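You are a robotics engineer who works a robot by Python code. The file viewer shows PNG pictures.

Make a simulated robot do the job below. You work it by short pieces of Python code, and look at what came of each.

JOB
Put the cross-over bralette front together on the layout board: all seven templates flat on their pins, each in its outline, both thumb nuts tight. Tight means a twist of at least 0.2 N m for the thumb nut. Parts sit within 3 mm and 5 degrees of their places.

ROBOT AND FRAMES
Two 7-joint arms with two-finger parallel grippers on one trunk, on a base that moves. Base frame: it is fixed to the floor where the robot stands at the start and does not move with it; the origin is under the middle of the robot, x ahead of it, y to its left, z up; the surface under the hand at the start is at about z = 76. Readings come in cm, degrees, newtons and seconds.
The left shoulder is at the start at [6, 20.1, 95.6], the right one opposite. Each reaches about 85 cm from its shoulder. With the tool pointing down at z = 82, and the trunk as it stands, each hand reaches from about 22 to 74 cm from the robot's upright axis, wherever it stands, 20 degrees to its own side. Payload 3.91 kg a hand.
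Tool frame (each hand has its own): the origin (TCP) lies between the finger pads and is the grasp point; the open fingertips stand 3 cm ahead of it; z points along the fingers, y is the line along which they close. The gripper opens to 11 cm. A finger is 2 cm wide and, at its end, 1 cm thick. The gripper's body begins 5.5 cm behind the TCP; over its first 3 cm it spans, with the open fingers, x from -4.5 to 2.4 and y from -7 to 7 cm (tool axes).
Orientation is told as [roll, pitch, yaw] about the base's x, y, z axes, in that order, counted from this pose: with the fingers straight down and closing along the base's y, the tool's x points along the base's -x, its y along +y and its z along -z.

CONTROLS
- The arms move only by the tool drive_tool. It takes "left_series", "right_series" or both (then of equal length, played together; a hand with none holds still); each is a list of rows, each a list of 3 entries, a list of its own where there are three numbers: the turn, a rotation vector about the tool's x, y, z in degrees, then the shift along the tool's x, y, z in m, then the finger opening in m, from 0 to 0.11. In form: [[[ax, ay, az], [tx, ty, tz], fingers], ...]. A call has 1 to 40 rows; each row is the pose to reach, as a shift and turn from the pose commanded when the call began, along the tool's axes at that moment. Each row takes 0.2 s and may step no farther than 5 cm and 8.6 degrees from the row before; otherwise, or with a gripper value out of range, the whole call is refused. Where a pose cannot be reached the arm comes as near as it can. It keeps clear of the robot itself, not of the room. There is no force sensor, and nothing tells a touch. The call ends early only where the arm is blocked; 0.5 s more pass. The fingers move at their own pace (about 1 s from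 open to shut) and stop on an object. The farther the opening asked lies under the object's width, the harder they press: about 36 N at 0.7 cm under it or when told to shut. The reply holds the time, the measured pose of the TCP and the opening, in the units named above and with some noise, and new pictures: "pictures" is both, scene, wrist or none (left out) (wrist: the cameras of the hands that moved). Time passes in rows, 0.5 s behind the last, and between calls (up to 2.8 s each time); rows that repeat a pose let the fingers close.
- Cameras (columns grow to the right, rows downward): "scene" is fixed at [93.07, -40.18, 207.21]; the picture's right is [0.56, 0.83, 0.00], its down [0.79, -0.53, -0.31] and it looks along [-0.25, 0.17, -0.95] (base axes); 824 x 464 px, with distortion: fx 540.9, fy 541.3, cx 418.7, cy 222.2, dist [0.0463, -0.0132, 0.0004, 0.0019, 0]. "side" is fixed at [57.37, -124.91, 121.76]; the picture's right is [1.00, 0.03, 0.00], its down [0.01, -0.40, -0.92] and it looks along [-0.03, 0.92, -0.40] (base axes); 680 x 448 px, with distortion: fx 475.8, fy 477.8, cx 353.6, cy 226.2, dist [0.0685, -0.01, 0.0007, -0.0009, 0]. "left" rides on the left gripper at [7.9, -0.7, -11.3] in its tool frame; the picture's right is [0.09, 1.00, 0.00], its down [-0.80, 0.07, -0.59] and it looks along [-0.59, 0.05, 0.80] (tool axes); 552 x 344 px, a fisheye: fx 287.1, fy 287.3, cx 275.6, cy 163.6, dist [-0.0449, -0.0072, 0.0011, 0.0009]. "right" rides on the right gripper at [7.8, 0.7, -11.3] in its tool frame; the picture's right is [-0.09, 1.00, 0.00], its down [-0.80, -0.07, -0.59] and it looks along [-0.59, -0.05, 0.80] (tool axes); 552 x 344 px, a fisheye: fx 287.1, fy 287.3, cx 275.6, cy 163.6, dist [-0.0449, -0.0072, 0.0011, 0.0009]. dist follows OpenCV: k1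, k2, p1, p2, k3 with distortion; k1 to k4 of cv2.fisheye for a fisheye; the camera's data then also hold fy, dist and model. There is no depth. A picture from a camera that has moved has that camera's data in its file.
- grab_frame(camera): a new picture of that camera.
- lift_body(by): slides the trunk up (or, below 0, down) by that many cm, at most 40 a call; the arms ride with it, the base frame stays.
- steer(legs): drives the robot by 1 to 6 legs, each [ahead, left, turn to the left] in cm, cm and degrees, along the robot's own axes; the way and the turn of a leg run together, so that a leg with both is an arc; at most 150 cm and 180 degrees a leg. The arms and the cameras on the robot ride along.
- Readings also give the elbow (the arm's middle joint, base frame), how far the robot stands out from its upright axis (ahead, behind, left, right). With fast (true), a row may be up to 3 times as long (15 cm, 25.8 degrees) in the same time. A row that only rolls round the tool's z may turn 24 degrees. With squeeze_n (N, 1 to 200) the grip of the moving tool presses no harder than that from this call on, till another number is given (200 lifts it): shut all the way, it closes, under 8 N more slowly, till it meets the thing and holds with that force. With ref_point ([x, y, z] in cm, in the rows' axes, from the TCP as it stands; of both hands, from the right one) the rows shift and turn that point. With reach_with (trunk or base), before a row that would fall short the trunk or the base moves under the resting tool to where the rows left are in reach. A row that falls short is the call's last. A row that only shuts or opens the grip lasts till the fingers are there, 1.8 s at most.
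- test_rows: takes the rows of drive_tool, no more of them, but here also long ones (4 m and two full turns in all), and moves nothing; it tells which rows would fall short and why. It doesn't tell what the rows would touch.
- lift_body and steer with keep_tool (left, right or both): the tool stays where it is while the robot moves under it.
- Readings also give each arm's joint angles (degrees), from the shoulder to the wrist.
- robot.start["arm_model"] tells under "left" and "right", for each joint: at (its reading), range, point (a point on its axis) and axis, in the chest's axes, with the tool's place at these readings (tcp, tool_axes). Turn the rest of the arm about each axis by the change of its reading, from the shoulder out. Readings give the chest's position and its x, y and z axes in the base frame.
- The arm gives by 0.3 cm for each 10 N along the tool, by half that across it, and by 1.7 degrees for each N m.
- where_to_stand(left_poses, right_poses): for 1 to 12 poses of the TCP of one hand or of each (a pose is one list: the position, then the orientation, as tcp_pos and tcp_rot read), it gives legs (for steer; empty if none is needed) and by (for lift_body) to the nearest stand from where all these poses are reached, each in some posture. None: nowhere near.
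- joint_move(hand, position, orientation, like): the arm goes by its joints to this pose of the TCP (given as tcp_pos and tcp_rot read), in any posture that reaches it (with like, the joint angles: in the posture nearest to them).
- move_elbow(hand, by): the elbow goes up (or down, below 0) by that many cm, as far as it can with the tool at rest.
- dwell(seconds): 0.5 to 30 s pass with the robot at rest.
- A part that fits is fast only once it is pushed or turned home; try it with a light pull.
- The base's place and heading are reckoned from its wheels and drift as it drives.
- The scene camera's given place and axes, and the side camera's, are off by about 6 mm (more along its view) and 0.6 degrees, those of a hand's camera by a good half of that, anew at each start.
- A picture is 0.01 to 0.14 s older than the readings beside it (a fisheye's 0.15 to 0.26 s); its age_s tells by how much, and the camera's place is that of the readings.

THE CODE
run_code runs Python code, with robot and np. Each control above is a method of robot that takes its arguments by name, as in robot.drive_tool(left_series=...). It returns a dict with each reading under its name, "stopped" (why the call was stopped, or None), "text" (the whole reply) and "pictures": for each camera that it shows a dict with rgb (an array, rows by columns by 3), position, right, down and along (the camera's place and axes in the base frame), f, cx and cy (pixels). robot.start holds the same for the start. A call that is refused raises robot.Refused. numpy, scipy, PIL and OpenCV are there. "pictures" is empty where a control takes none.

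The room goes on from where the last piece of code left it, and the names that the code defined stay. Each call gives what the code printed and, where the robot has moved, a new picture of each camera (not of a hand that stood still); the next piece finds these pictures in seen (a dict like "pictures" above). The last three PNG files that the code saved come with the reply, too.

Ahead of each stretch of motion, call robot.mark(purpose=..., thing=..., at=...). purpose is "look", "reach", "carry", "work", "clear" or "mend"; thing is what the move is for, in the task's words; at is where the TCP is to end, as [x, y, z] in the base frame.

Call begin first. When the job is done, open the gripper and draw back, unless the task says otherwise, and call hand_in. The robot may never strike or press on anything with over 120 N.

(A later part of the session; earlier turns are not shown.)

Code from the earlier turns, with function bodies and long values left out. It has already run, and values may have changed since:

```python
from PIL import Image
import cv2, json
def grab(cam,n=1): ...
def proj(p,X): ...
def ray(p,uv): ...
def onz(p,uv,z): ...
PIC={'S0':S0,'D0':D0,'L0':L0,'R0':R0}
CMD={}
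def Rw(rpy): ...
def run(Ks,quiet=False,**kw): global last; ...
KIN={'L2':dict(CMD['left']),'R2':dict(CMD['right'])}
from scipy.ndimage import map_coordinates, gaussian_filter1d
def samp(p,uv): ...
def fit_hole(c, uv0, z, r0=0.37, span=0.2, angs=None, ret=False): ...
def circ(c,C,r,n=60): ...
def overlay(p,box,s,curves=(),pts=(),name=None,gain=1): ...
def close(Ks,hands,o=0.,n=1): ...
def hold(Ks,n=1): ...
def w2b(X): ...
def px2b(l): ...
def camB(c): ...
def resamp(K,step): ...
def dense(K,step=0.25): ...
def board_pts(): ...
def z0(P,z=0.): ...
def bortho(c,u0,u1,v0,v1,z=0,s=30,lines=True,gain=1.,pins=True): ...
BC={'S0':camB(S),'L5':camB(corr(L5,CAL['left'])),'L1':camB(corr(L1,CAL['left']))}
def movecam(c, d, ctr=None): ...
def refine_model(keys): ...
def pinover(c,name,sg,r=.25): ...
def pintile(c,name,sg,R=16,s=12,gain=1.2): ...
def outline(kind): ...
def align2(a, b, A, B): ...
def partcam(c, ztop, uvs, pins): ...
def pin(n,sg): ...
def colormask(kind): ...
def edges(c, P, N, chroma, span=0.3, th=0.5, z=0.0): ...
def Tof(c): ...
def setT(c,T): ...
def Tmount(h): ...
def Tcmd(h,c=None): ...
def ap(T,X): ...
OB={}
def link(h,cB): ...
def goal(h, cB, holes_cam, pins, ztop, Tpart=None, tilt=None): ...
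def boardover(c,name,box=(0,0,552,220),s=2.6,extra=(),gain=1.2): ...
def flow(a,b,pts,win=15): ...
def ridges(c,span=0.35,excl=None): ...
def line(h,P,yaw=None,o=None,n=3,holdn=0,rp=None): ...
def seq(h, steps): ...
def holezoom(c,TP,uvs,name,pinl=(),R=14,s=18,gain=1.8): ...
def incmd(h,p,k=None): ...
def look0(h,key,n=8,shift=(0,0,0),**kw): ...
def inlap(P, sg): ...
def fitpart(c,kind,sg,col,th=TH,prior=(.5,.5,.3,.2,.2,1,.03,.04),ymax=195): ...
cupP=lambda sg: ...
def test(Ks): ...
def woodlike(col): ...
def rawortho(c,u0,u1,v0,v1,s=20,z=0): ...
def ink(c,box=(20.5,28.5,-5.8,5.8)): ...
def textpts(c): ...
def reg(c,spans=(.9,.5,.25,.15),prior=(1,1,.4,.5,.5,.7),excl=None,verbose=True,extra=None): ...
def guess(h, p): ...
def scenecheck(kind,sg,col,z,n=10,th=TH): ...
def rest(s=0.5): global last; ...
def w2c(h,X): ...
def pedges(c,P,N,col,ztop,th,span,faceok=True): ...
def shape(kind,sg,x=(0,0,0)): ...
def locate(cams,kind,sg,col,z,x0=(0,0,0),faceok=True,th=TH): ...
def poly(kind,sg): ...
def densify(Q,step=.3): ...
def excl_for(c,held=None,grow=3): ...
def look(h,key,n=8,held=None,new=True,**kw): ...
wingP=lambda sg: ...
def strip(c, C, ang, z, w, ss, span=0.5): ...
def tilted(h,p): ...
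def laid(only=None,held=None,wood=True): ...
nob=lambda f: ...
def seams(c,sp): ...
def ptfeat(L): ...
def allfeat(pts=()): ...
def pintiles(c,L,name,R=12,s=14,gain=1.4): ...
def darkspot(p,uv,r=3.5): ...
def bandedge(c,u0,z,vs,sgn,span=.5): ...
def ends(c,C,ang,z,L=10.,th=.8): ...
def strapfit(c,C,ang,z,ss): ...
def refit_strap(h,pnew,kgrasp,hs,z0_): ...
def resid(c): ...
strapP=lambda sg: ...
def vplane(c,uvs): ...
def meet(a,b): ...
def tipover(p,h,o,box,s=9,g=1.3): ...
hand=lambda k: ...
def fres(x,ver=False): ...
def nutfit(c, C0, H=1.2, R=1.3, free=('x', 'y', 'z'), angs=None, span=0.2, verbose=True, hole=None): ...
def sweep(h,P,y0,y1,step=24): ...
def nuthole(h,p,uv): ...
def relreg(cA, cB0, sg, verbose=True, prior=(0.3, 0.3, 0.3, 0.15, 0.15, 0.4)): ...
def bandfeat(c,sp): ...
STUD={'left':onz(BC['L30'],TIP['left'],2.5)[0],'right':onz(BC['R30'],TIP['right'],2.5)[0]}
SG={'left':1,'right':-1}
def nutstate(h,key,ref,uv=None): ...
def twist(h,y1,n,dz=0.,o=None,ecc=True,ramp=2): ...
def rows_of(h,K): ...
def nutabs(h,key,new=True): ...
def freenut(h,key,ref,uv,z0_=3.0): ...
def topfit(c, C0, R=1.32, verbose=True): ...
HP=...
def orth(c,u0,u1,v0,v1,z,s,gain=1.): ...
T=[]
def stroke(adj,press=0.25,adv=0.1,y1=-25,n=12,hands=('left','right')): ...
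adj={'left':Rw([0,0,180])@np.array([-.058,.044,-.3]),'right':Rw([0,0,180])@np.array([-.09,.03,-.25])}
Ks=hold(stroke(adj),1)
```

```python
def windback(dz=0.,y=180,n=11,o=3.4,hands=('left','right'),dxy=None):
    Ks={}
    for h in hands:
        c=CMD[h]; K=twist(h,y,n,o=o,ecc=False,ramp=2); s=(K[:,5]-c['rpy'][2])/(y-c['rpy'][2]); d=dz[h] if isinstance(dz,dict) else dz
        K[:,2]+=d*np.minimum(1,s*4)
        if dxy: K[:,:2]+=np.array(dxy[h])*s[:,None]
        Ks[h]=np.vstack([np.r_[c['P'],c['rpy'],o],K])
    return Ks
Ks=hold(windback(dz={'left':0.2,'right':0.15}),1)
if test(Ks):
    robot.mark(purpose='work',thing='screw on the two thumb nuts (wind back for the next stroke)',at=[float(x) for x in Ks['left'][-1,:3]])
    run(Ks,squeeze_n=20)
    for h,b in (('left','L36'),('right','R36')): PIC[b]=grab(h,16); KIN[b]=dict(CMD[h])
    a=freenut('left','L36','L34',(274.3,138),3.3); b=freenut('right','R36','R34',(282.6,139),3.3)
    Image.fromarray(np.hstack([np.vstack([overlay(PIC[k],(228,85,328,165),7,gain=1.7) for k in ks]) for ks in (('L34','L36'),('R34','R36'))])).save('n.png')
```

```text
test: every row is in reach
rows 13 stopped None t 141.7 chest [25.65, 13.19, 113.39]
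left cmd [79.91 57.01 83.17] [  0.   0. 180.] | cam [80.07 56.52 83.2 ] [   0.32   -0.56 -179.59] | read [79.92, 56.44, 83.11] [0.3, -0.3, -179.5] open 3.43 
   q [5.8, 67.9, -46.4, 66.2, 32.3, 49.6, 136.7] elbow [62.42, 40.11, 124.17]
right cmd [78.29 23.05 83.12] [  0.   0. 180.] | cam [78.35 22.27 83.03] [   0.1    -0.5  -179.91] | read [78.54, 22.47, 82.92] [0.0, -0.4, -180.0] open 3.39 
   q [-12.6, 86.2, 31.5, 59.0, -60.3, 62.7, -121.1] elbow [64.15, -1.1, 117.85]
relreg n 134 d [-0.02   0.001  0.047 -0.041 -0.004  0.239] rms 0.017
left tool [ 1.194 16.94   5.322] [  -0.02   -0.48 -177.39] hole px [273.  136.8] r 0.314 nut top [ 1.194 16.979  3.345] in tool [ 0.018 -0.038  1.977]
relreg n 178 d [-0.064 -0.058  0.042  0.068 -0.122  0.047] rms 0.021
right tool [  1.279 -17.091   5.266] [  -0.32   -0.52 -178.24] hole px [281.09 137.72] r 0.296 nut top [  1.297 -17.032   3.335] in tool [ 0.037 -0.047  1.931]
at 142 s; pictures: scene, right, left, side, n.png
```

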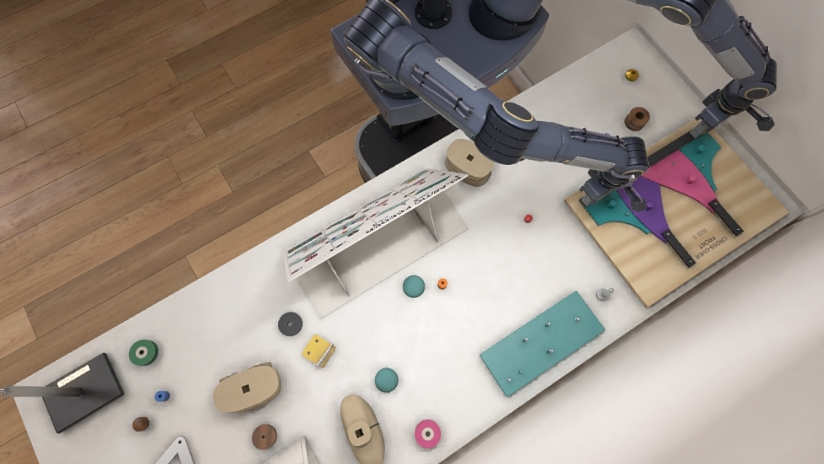

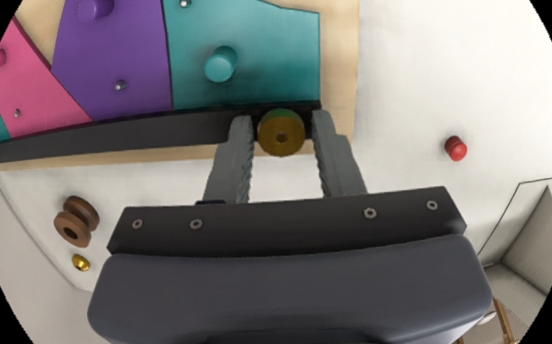

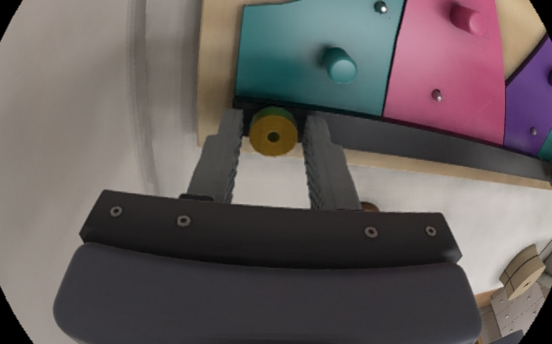

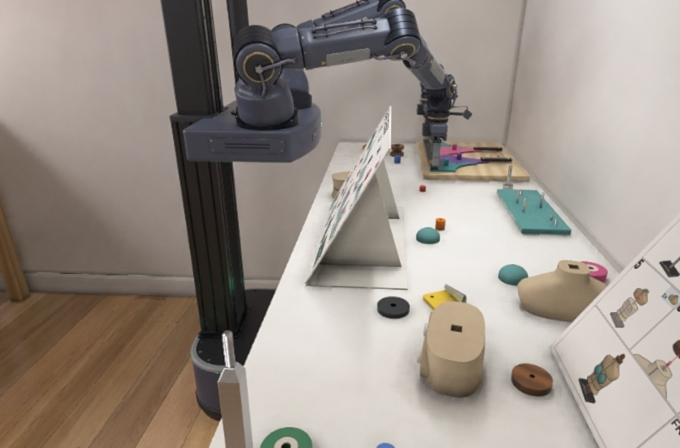

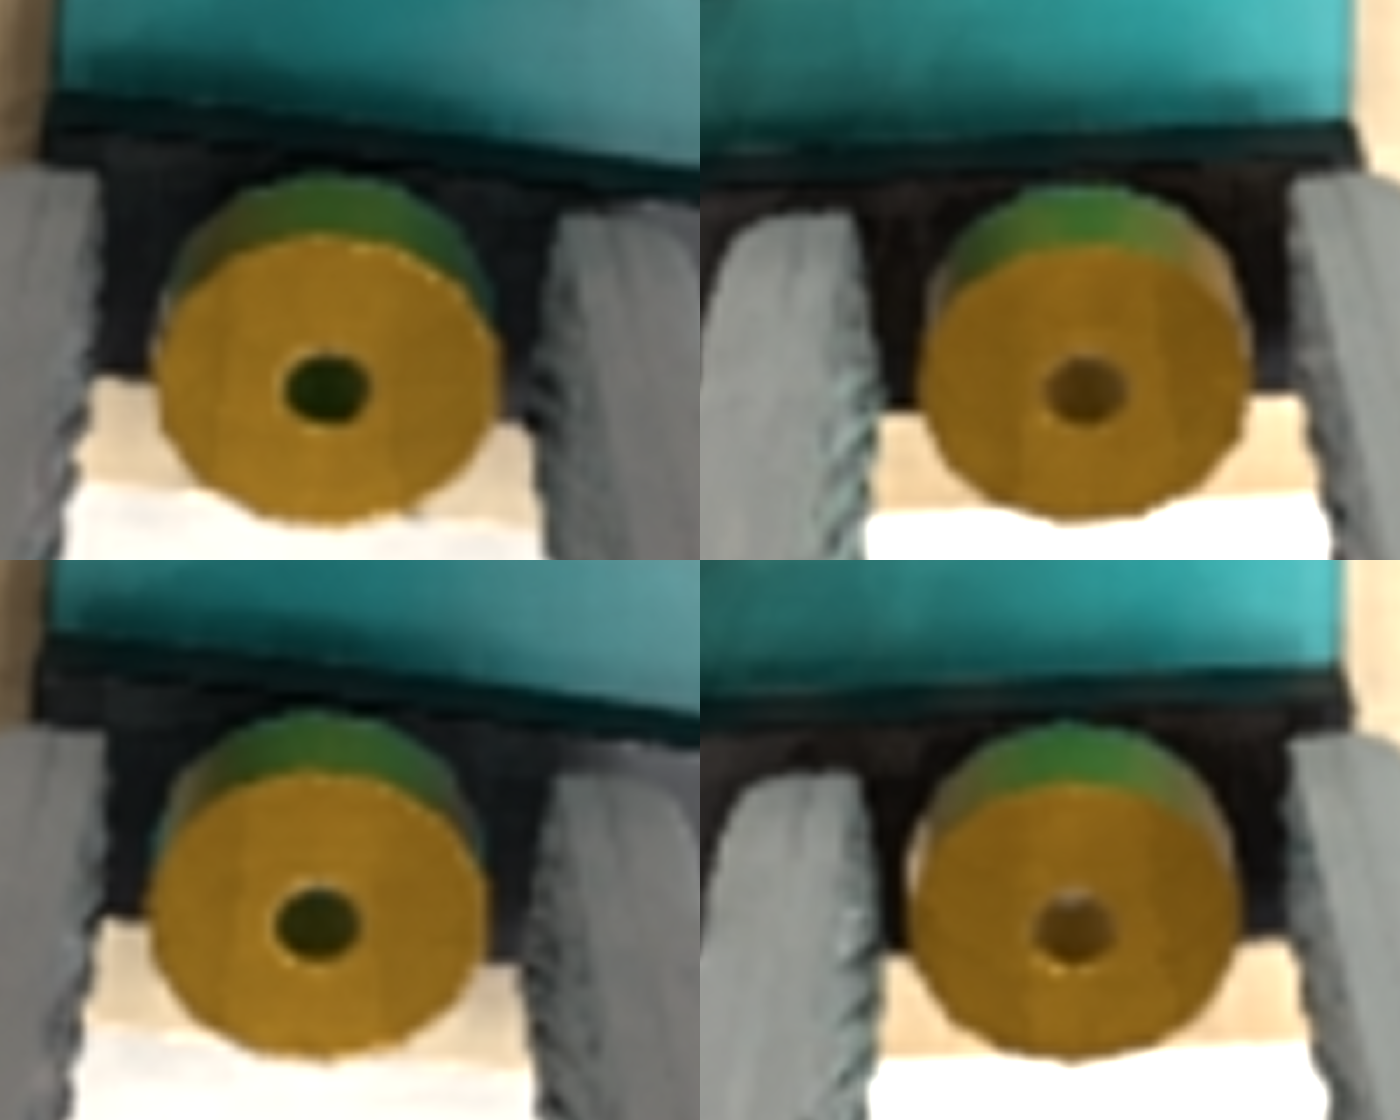

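```python
def edge_u(c,u0,vs,z=1.4,span=.3,sign=1):
    t=np.linspace(-span,span,61); X=np.stack(np.broadcast_arrays(u0+t[None,:],np.asarray(vs)[:,None],z),-1)
    g=samp(c,proj(c,X)).mean(-1); out=[]
    for r in g:
        dg=np.maximum(sign*np.gradient(gaussian_filter1d(r,1.)),0); k=np.argmax(dg); lo,hi=max(k-8,0),min(k+9,61); w=np.maximum(dg[lo:hi]-.3*dg[k],0); out.append(u0+w@t[lo:hi]/w.sum())
    return np.array(out)
def gapm(h,key,uv,verbose=True):
    c=BC[key]; sg=SG[h]
    x=topfit(c,onz(c,uv,3.3)[0],verbose=False); q=proj(c,[x[0],x[1],3.3]); un=onz(c,q,1.4)[0,0]
    vs=sg*np.arange(6,12.6,.2); far=edge_u(c,-.1,vs,sign=-1); pf=np.polyfit(vs-17*sg,far,1)
    vs2=sg*np.r_[np.arange(12,14.2,.1),np.arange(15,19.1,.1)]; near=edge_u(c,2.6,vs2,sign=1,span=.25); pn=np.polyfit(vs2-17*sg,near,1)
    vs3=np.array([-1.75,-1.7,1.7,1.75])+17*sg
    tn=(c['position'][0]-un)/(c['position'][2]-1.4)
    if verbose: print(key,'nut u',round(un,3),'R',round(x[2],3),'far',round(far.mean(),3),'near',round(pn[1],3),'z by near',round((pn[1]-un)/tn,3),'z by far',round((far.mean()-un)/tn,3),'z by reg',round((STUD[h][0]-un)/tn+1.4,3))
    return (pn[1]-un)/tn
for k,uv in (('L32',(273.6,134.6)),('L34',(274.4,140.3)),('L36',(273,136.8))): gapm('left',k,uv)
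for k,uv in (('R32',(282.6,137.8)),('R34',(282.7,140.5)),('R36',(281.1,137.5))): gapm('right',k,uv)
T=[]
for ks in (('L33','L34','L35','L36'),('R33','R34','R35','R36')):
    row=[]
    for k in ks:
        q={'L35':(273,136.3),'L36':(273,136.8),'R35':(282.2,136.6),'R36':(281.1,137.5),**HP}[k]; row.append(overlay(PIC[k],(q[0]-12,q[1]-12,q[0]+12,q[1]+12),15,gain=2.2)[:355,:355])
    T.append(np.hstack(row))
Image.fromarray(np.vstack(T)).save('n.png')
```

```text
L32 nut u 0.022 R 1.372 far -0.151 near 2.544 z by near 4.226 z by far -0.289 z by reg 3.362
L34 nut u -0.009 R 1.315 far -0.145 near 2.555 z by near 4.122 z by far -0.218 z by reg 3.332
L36 nut u 0.043 R 1.31 far -0.147 near 2.538 z by near 4.119 z by far -0.313 z by reg 3.299
R32 nut u 0.017 R 1.368 far -0.103 near 2.63 z by near 4.2 z by far -0.193 z by reg 3.458
R34 nut u 0.066 R 1.317 far -0.1 near 2.639 z by near 4.049 z by far -0.261 z by reg 3.338
R36 nut u 0.133 R 1.31 far -0.098 near 2.639 z by near 4.06 z by far -0.374 z by reg 3.287
at 142 s; pictures: n.png
```

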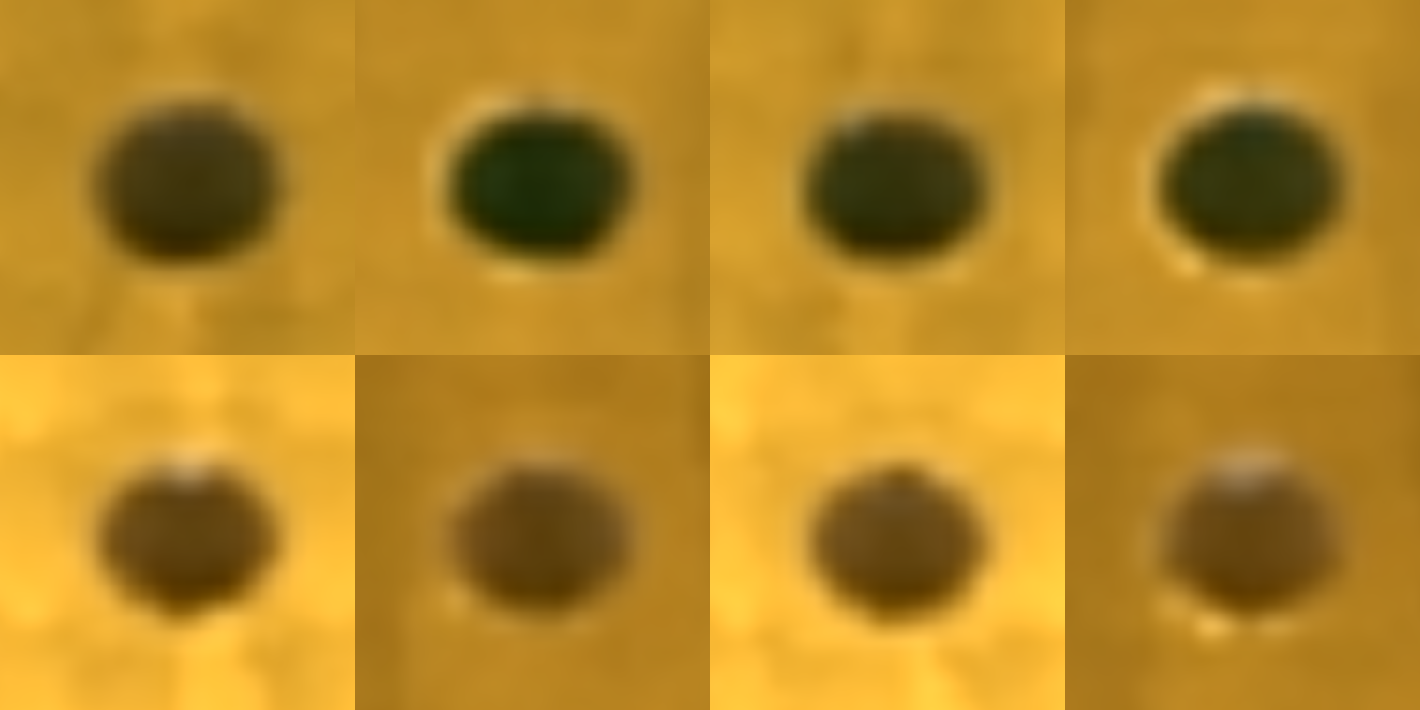

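```python
print(list(PIC.keys()))
sd=grab('side',20); PIC['D36']=sd
a=overlay(sd,(415,135,465,180),14,gain=1.3); b=overlay(PIC['L35'],(0,180,50,225),14,gain=2.0)
Image.fromarray(np.hstack([a,b])).save('n.png')
# earlier views of the nuts on the table
NB={'n2':ap(np.linalg.inv(OB['left']),[69.67,60.17,76.6]),'n1':ap(np.linalg.inv(OB['left']),[53.85,38.1,76.6])}
T=[]
for k,c in BC.items():
    if k[0] not in 'LR' or int(''.join(ch for ch in k[1:3] if ch.isdigit()) or 0)>=30: continue
    for n,X in NB.items():
        try: q=proj(c,X)
        except Exception: continue
        d=X-c['position']; el=np.degrees(np.arcsin(-d[2]/np.linalg.norm(d)))
        if 8<q[0]<544 and 8<q[1]<205 and d@c['along']>0: 
            print(k,n,q.round(0),'elev',round(el),'dist',round(np.linalg.norm(d)))
            R=int(round(287*2.6/np.linalg.norm(d)))+3; im=cv2.resize(overlay(c,(q[0]-R,q[1]-R,q[0]+R,q[1]+R),8,gain=1.2),(240,240),interpolation=cv2.INTER_CUBIC); cv2.putText(im,'%s %s %d'%(k,n,el),(3,14),0,.5,(255,0,0),1); T.append((el,im))
T.sort(key=lambda t:t[0]); T=[t[1] for t in T[:12]]
if T:
    while len(T)%6: T.append(T[0]*0)
    Image.fromarray(np.vstack([np.hstack(T[i:i+6]) for i in range(0,len(T),6)])).save('m.png')
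```

```text
['S0', 'D0', 'L0', 'R0', 'L1', 'R1', 'L2', 'R2', 'L3', 'R3', 'L4', 'R4', 'L5', 'R5', 'L6', 'R6', 'L7', 'L8', 'L9', 'L10', 'L11', 'L12', 'L13', 'R7', 'R8', 'R9', 'R10', 'R11', 'L15', 'R12', 'L16', 'R13', 'L17', 'R14', 'R15', 'R16', 'R17', 'R18', 'R19', 'L18', 'R20', 'R21', 'L21', 'R22', 'L22', 'R23', 'L23', 'R24', 'L24', 'L25', 'R25', 'R26', 'L26', 'L27', 'L28', 'R27', 'N2left', 'N2right', 'N3left', 'N3right', 'L30', 'R30', 'L31', 'R31', 'L32', 'R32', 'L33', 'R33', 'L34', 'R34', 'L35', 'R35', 'L36', 'R36']
L5 n2 [480. 120.] elev 43 dist 40
L1 n2 [534.  33.] elev 38 dist 87
L6 n2 [452.  82.] elev 51 dist 25
L7 n2 [460.  88.] elev 49 dist 25
L8 n2 [467.  97.] elev 47 dist 25
L9 n2 [476. 105.] elev 45 dist 24
L10 n2 [478. 105.] elev 44 dist 23
L13 n1 [172. 105.] elev 59 dist 43
L18 n1 [ 25. 161.] elev 30 dist 50
R19 n1 [529.  70.] elev 37 dist 32
R20 n1 [539.  76.] elev 35 dist 31
L26 n2 [432. 109.] elev 51 dist 34
L27 n1 [453.  13.] elev 55 dist 33
at 142 s; pictures: n.png, m.png
```

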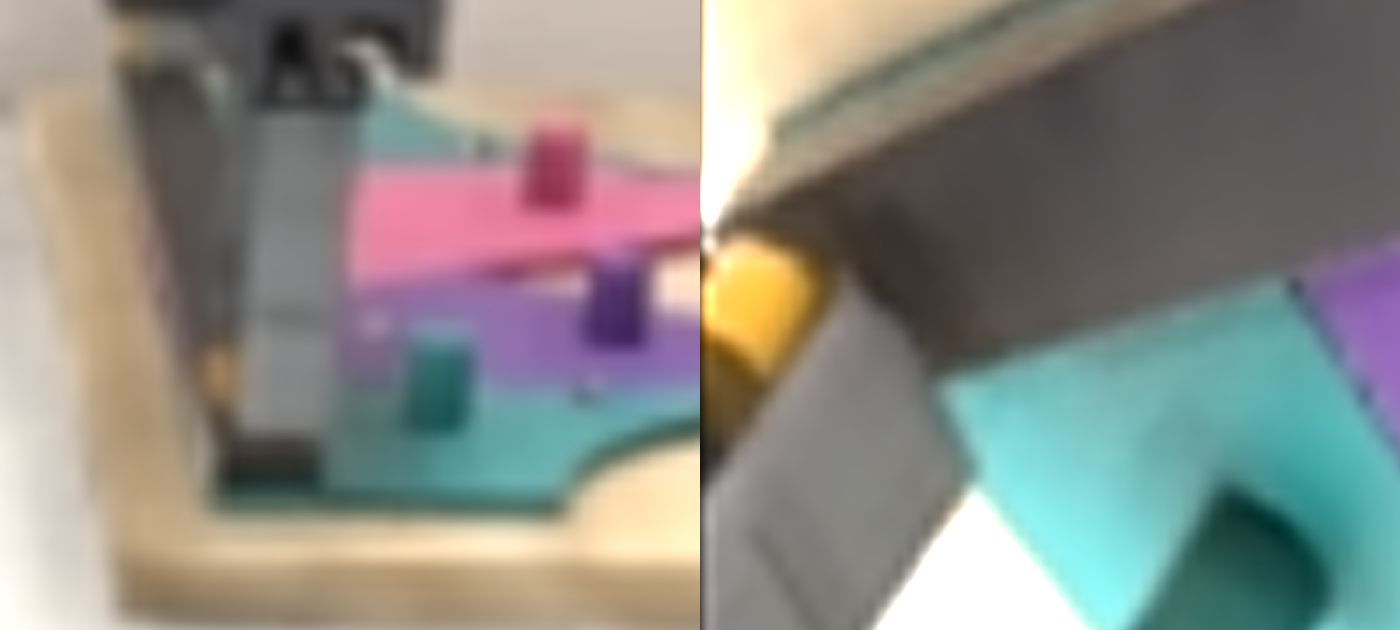

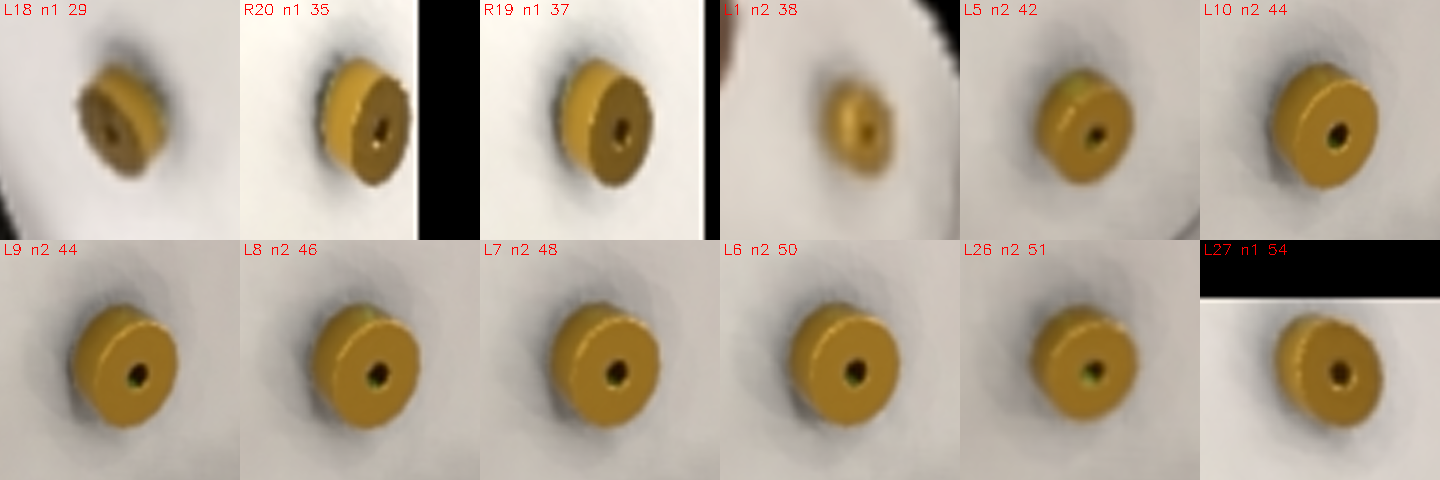

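```python
def yellowtop(c,X):
    q,C,r,sd=fit_hole(c,proj(c,X),X[2],r0=.32,span=.25); return q
obs={'n2':{'L5':(1095,135,960,0),'L10':(1338,135,1200,0),'L9':(138,376,0,240),'L8':(378,375,240,240),'L7':(617,373,480,240),'L6':(856,371,720,240),'L26':(1094,372,960,240)},
     'n1':{'L18':(112,132,0,0),'R20':(380,130,240,0),'R19':(621,131,480,0),'L27':(1340,374,1200,240)}}
for n,o in obs.items():
    A=np.zeros((3,3)); b=np.zeros(3); L=[]
    for k,(x,y,x0,y0) in o.items():
        c=BC[k]; q=proj(c,NB[n]); R=int(round(287*2.6/np.linalg.norm(NB[n]-c['position'])))+3
        uv=q-R+(np.array([x-x0,y-y0])+.5)/240*2*R-.5; w=ray(c,uv)[0]; w/=np.linalg.norm(w); M=np.eye(3)-np.outer(w,w); A+=M; b+=M@c['position']; L.append((k,M,c['position']))
    X=np.linalg.solve(A,b); print(n,X.round(2),[(k,np.linalg.norm(M@(X-p)).round(2)) for k,M,p in L], np.sqrt(np.diag(np.linalg.inv(A))).round(2))
T=[]
for k in ('R19','R20','L18'):
    c=BC[k]; q=proj(c,NB['n1']); R=17 if k[0]=='R' else 12; T.append(cv2.resize(overlay(c,(q[0]-R,q[1]-R,q[0]+R,q[1]+R),15,gain=1.1),(500,500)))
Image.fromarray(np.hstack(T)).save('m.png')
```

```text
n2 [-9.19 19.49 -0.62] [('L5', np.float64(0.05)), ('L10', np.float64(0.02)), ('L9', np.float64(0.05)), ('L8', np.float64(0.04)), ('L7', np.float64(0.01)), ('L6', np.float64(0.02)), ('L26', np.float64(0.04))] [1.17 1.58 2.03]
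n1 [-24.04  -3.22  -0.79] [('L18', np.float64(0.11)), ('R20', np.float64(0.11)), ('R19', np.float64(0.1)), ('L27', np.float64(0.19))] [1.13 0.53 1.01]
at 142 s; pictures: m.png
```

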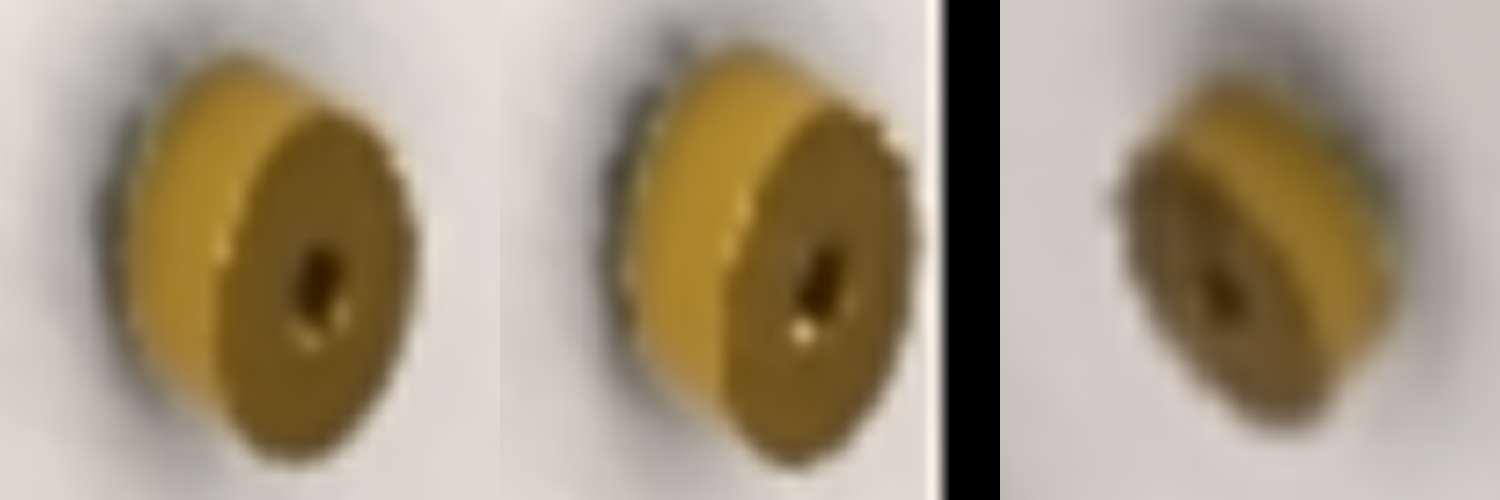

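```python
adj={'left':Rw([0,0,180])@np.array([.018,-.038,-.08]),'right':Rw([0,0,180])@np.array([.037,-.047,-.12])}
Ks=stroke(adj,press=0.15,adv=0.06,y1=-33,n=11)
Ks=close(Ks,('left','right'),o=3.3,n=1); Ks=hold(Ks,1); print(Ks['left'].round(2))
if test(Ks):
    robot.mark(purpose='work',thing='screw on the two thumb nuts',at=[float(x) for x in Ks['left'][-1,:3]])
    run(Ks,squeeze_n=20)
    for h,b in (('left','L37'),('right','R37')): PIC[b]=grab(h,16); KIN[b]=dict(CMD[h])
    Image.fromarray(np.hstack([np.vstack([overlay(PIC[k],(208,75,348,165),5.5,gain=1.5) for k in ks]) for ks in (('L35','L37'),('R35','R37'))])).save('n.png')
```

```text
[[ 79.92  57.05  83.25   0.     0.   180.     3.4 ]
 [ 79.92  57.05  83.25   0.     0.   180.     0.  ]
 [ 79.92  57.05  83.18   0.     0.   175.7    0.  ]
 [ 79.92  57.05  83.1    0.     0.   156.33   0.  ]
 [ 79.92  57.05  83.09   0.     0.   132.67   0.  ]
 [ 79.92  57.05  83.08   0.     0.   109.     0.  ]
 [ 79.92  57.05  83.08   0.     0.    85.33   0.  ]
 [ 79.92  57.05  83.07   0.     0.    61.67   0.  ]
 [ 79.92  57.05  83.06   0.     0.    38.     0.  ]
 [ 79.92  57.05  83.06   0.     0.    14.33   0.  ]
 [ 79.92  57.05  83.05   0.     0.    -9.33   0.  ]
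 [ 79.92  57.05  83.05   0.     0.   -28.7    0.  ]
 [ 79.92  57.05  83.04   0.     0.   -33.     0.  ]
 [ 79.92  57.05  83.04   0.     0.   -33.     3.3 ]
 [ 79.92  57.05  83.04   0.     0.   -33.     3.3 ]]
test: every row is in reach
rows 15 stopped None t 146.6 chest [25.59, 13.12, 113.54]
left cmd [79.92 57.05 83.04] [  0.   0. -33.] | cam [80.11 56.39 82.99] [ -0.48   0.12 -32.68] | read [79.91, 56.5, 83.01] [-0.3, 0.3, -32.6] open 3.31 
   q [27.0, 59.8, -2.1, 65.8, -22.0, 47.3, -46.0] elbow [57.5, 51.09, 125.12]
right cmd [78.33 23.1  83.03] [  0.   0. -33.] | cam [78.41 22.47 82.82] [ -0.21   0.39 -32.85] | read [78.67, 22.61, 82.79] [-0.2, 0.3, -32.8] open 3.28 
   q [-27.1, 82.3, 1.1, 58.7, -24.1, 51.3, 77.1] elbow [61.16, 5.41, 122.76]
at 147 s; pictures: scene, right, left, side, n.png
```

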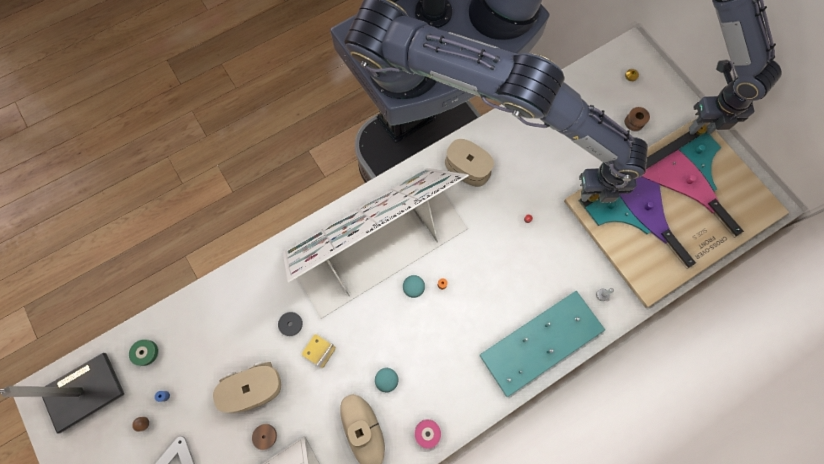

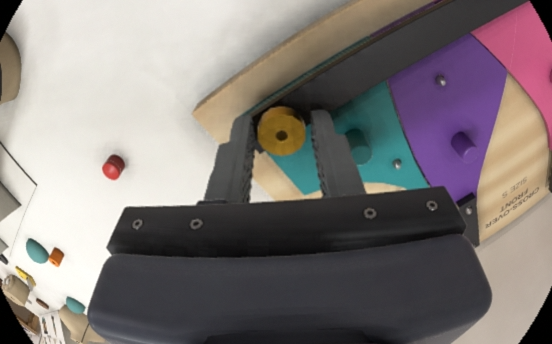

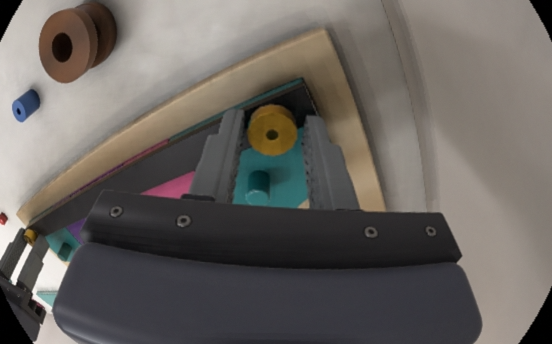

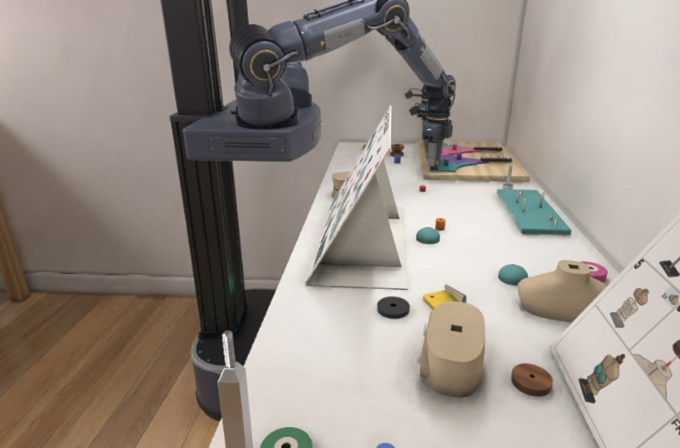

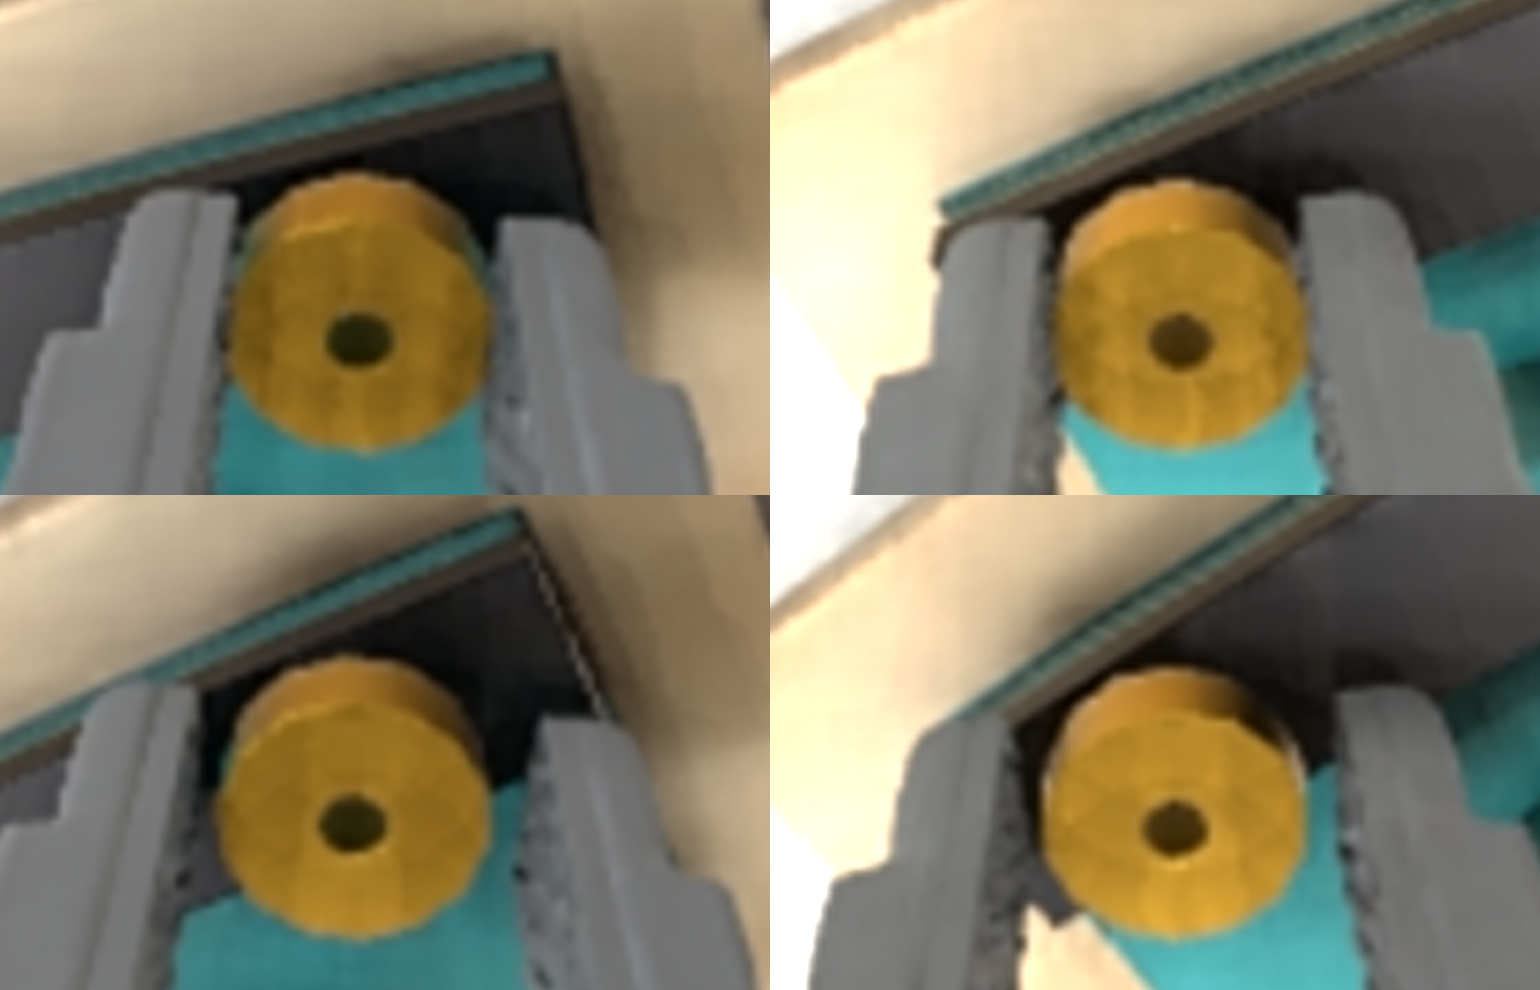

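```python
p=grab('left',40)
a=overlay(p,(5,210,65,270),13,gain=1.9)
sd=grab('side',30); PIC['D37']=sd
b=overlay(sd,(415,135,465,185),15.6,gain=1.3)
Image.fromarray(np.hstack([a[:779],b[:779]])).save('n.png')
T=[]
for ks in (('L33','L35','L37'),('R33','R35','R37')):
    row=[]
    for k in ks:
        q={'L35':(273,136.3),'L37':(271.8,134.3),'R35':(282.2,136.6),'R37':(281.2,135.3),**HP}[k]; row.append(overlay(PIC[k],(q[0]-12,q[1]-12,q[0]+12,q[1]+12),15,gain=2.)[:355,:355])
    T.append(np.hstack(row))
Image.fromarray(np.vstack(T)).save('m.png')
```

```text
at 147 s; pictures: n.png, m.png
```

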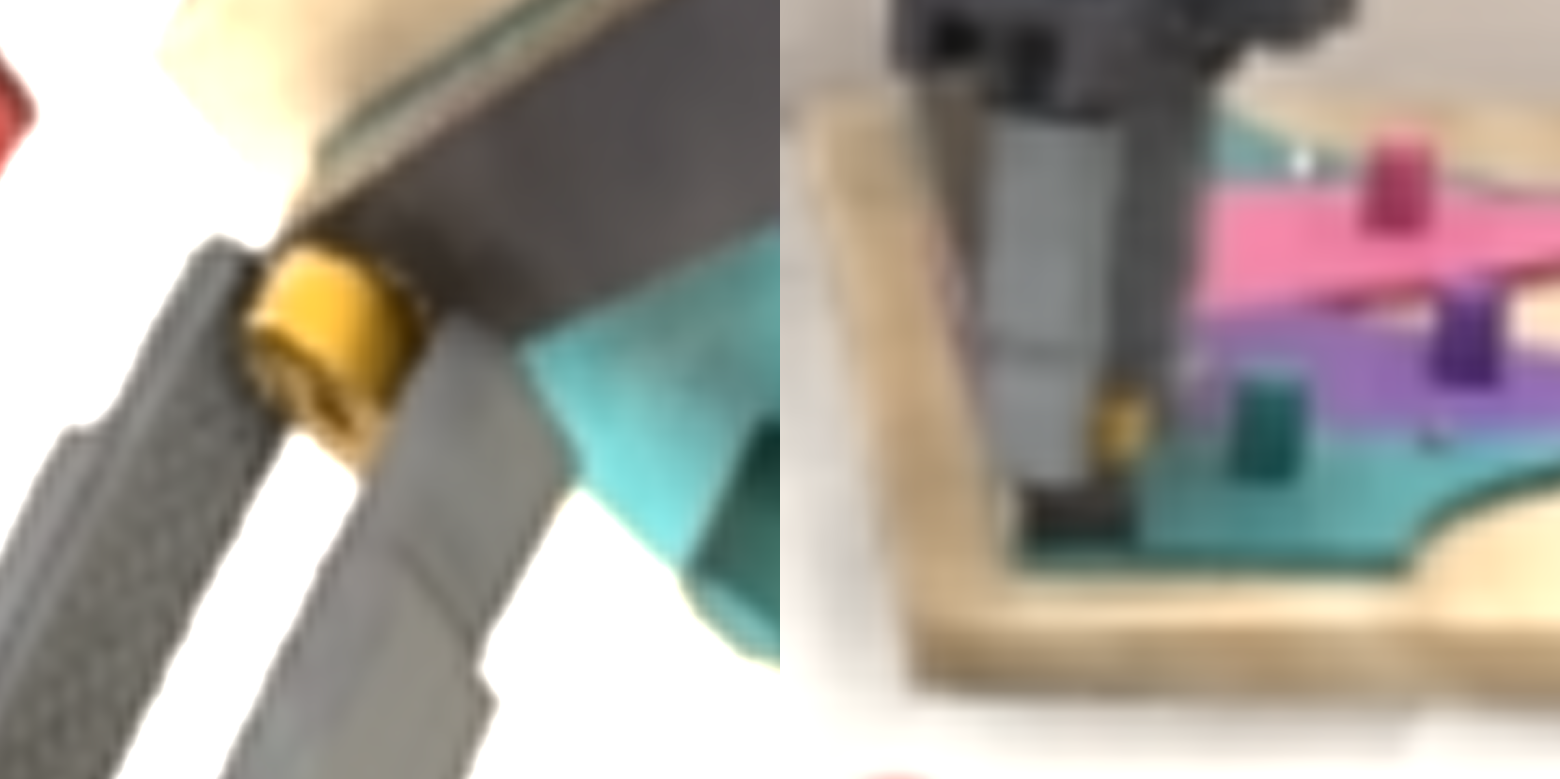

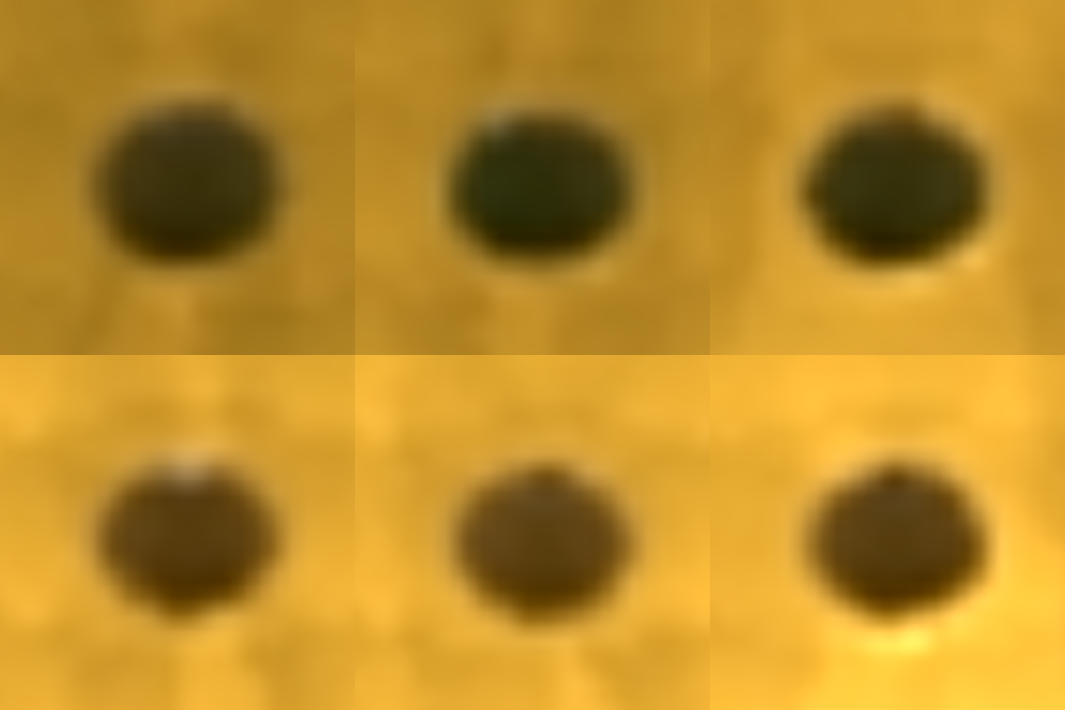

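```python
PIC['L37']=p
g=guess('left',p); g=setT(p,Tof(g)); 
# shift so that the near nut and the far band agree roughly
c=g
def draw(c,zt,zb,du=0,name=None):
    C=np.array([1.25+du,-17,0.]); cur=[circ(c,C+[0,0,zt],1.31),(circ(c,C+[0,0,zb],1.31),(0,255,0)),(circ(c,C+[0,0,1.4],1.31),(255,0,0))]
    v=np.linspace(-19.5,-5,40)
    for u,z in ((0,1.4),(2.45,1.4),(0,.6),(0,0)): cur.append((proj(c,np.c_[0*v+u,v,0*v+z]),(0,128,255)))
    cur.append((proj(c,[[u,-19.5,.6] for u in np.linspace(0,6,10)]),(0,128,255)))
    cur.append((proj(c,[[u,-22.5,0] for u in np.linspace(-3,6,10)]),(0,128,255)))
    return overlay(c,(5,205,75,275),12,cur,gain=1.3)
P_,N_,ID_=board_pts(); print(P_.min(0),P_.max(0))
Image.fromarray(np.hstack([draw(c,3.2,2.15),overlay(c,(5,205,75,275),12,gain=1.0)])).save('n.png'); print(c['position'])
```

```text
[ -2.2421418 -21.9      ] [28.65 21.9 ]
[-5.91190774 20.37952855 16.35796804]
at 147 s; pictures: n.png
```

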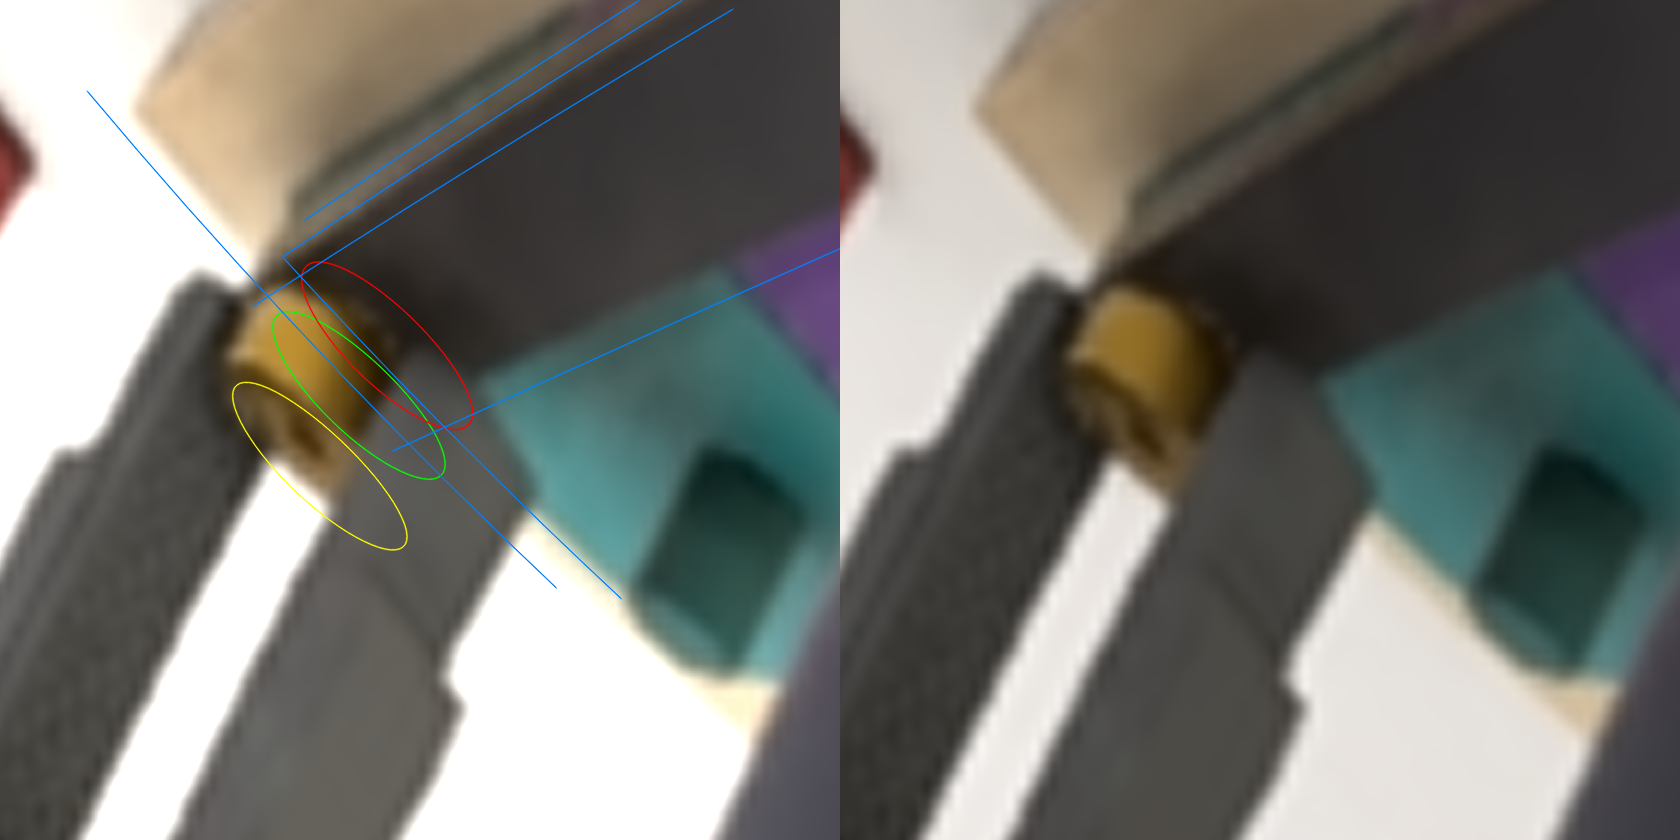

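```python
Ks={}
for h in ('left','right'):
    K=twist(h,180,11,o=3.3,ecc=False,ramp=2); s=(K[:,5]+33)/213; K[:,2]+=0.13*np.minimum(1,s*3); Ks[h]=K
Ks=hold(Ks,1)
if test(Ks):
    robot.mark(purpose='work',thing='screw on the two thumb nuts (wind back for the next stroke)',at=[float(x) for x in Ks['left'][-1,:3]])
    run(Ks,squeeze_n=20)
    for h,b in (('left','L38'),('right','R38')): PIC[b]=grab(h,16); KIN[b]=dict(CMD[h])
    a=freenut('left','L38','L36',(273.6,136.5),3.3); b=freenut('right','R38','R36',(282,137),3.3)
    gapm('left','L38',(273.6,136.5)); gapm('right','R38',(282,137))
    Image.fromarray(np.hstack([np.vstack([overlay(PIC[k],(228,85,328,165),7,gain=1.7) for k in ks]) for ks in (('L36','L38'),('R36','R38'))])).save('n.png')
```

```text
test: every row is in reach
rows 12 stopped None t 149.6 chest [25.67, 13.18, 113.33]
left cmd [79.92 57.05 83.17] [  0.   0. 180.] | cam [79.91 56.43 83.17] [   0.11   -0.54 -179.49] | read [80.01, 56.51, 83.06] [0.0, -0.5, -179.3] open 3.31 
   q [5.6, 68.0, -46.6, 66.1, 32.3, 49.5, 136.9] elbow [62.71, 39.93, 123.9]
right cmd [78.33 23.1  83.16] [  0.   0. 180.] | cam [78.4  22.46 83.  ] [  0.1   -0.62 179.96] | read [78.52, 22.52, 82.9] [0.1, -0.6, 179.9] open 3.28 
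   q [-12.3, 86.3, 32.2, 59.1, -60.9, 63.1, -120.9] elbow [64.06, -1.45, 117.9]
relreg n 135 d [ 0.032  0.044 -0.049  0.101  0.01   0.398] rms 0.019
left tool [ 1.247 16.987  5.273] [  -0.12   -0.49 -176.99] hole px [273.73 137.48] r 0.307 nut top [ 1.193 16.982  3.269] in tool [-0.037  0.006  2.005]
relreg n 180 d [ 0.034  0.098 -0.075 -0.02   0.107  0.303] rms 0.015
right tool [  1.326 -16.993   5.246] [  -0.31   -0.62 -177.94] hole px [282.84 137.99] r 0.304 nut top [  1.297 -17.03    3.281] in tool [-0.009  0.047  1.965]
L38 nut u 0.083 R 1.304 far -0.15 near 2.549 z by near 4.055 z by far -0.383 z by reg 3.225
R38 nut u 0.14 R 1.305 far -0.106 near 2.623 z by near 3.987 z by far -0.394 z by reg 3.259
at 150 s; pictures: scene, right, left, side, n.png
```

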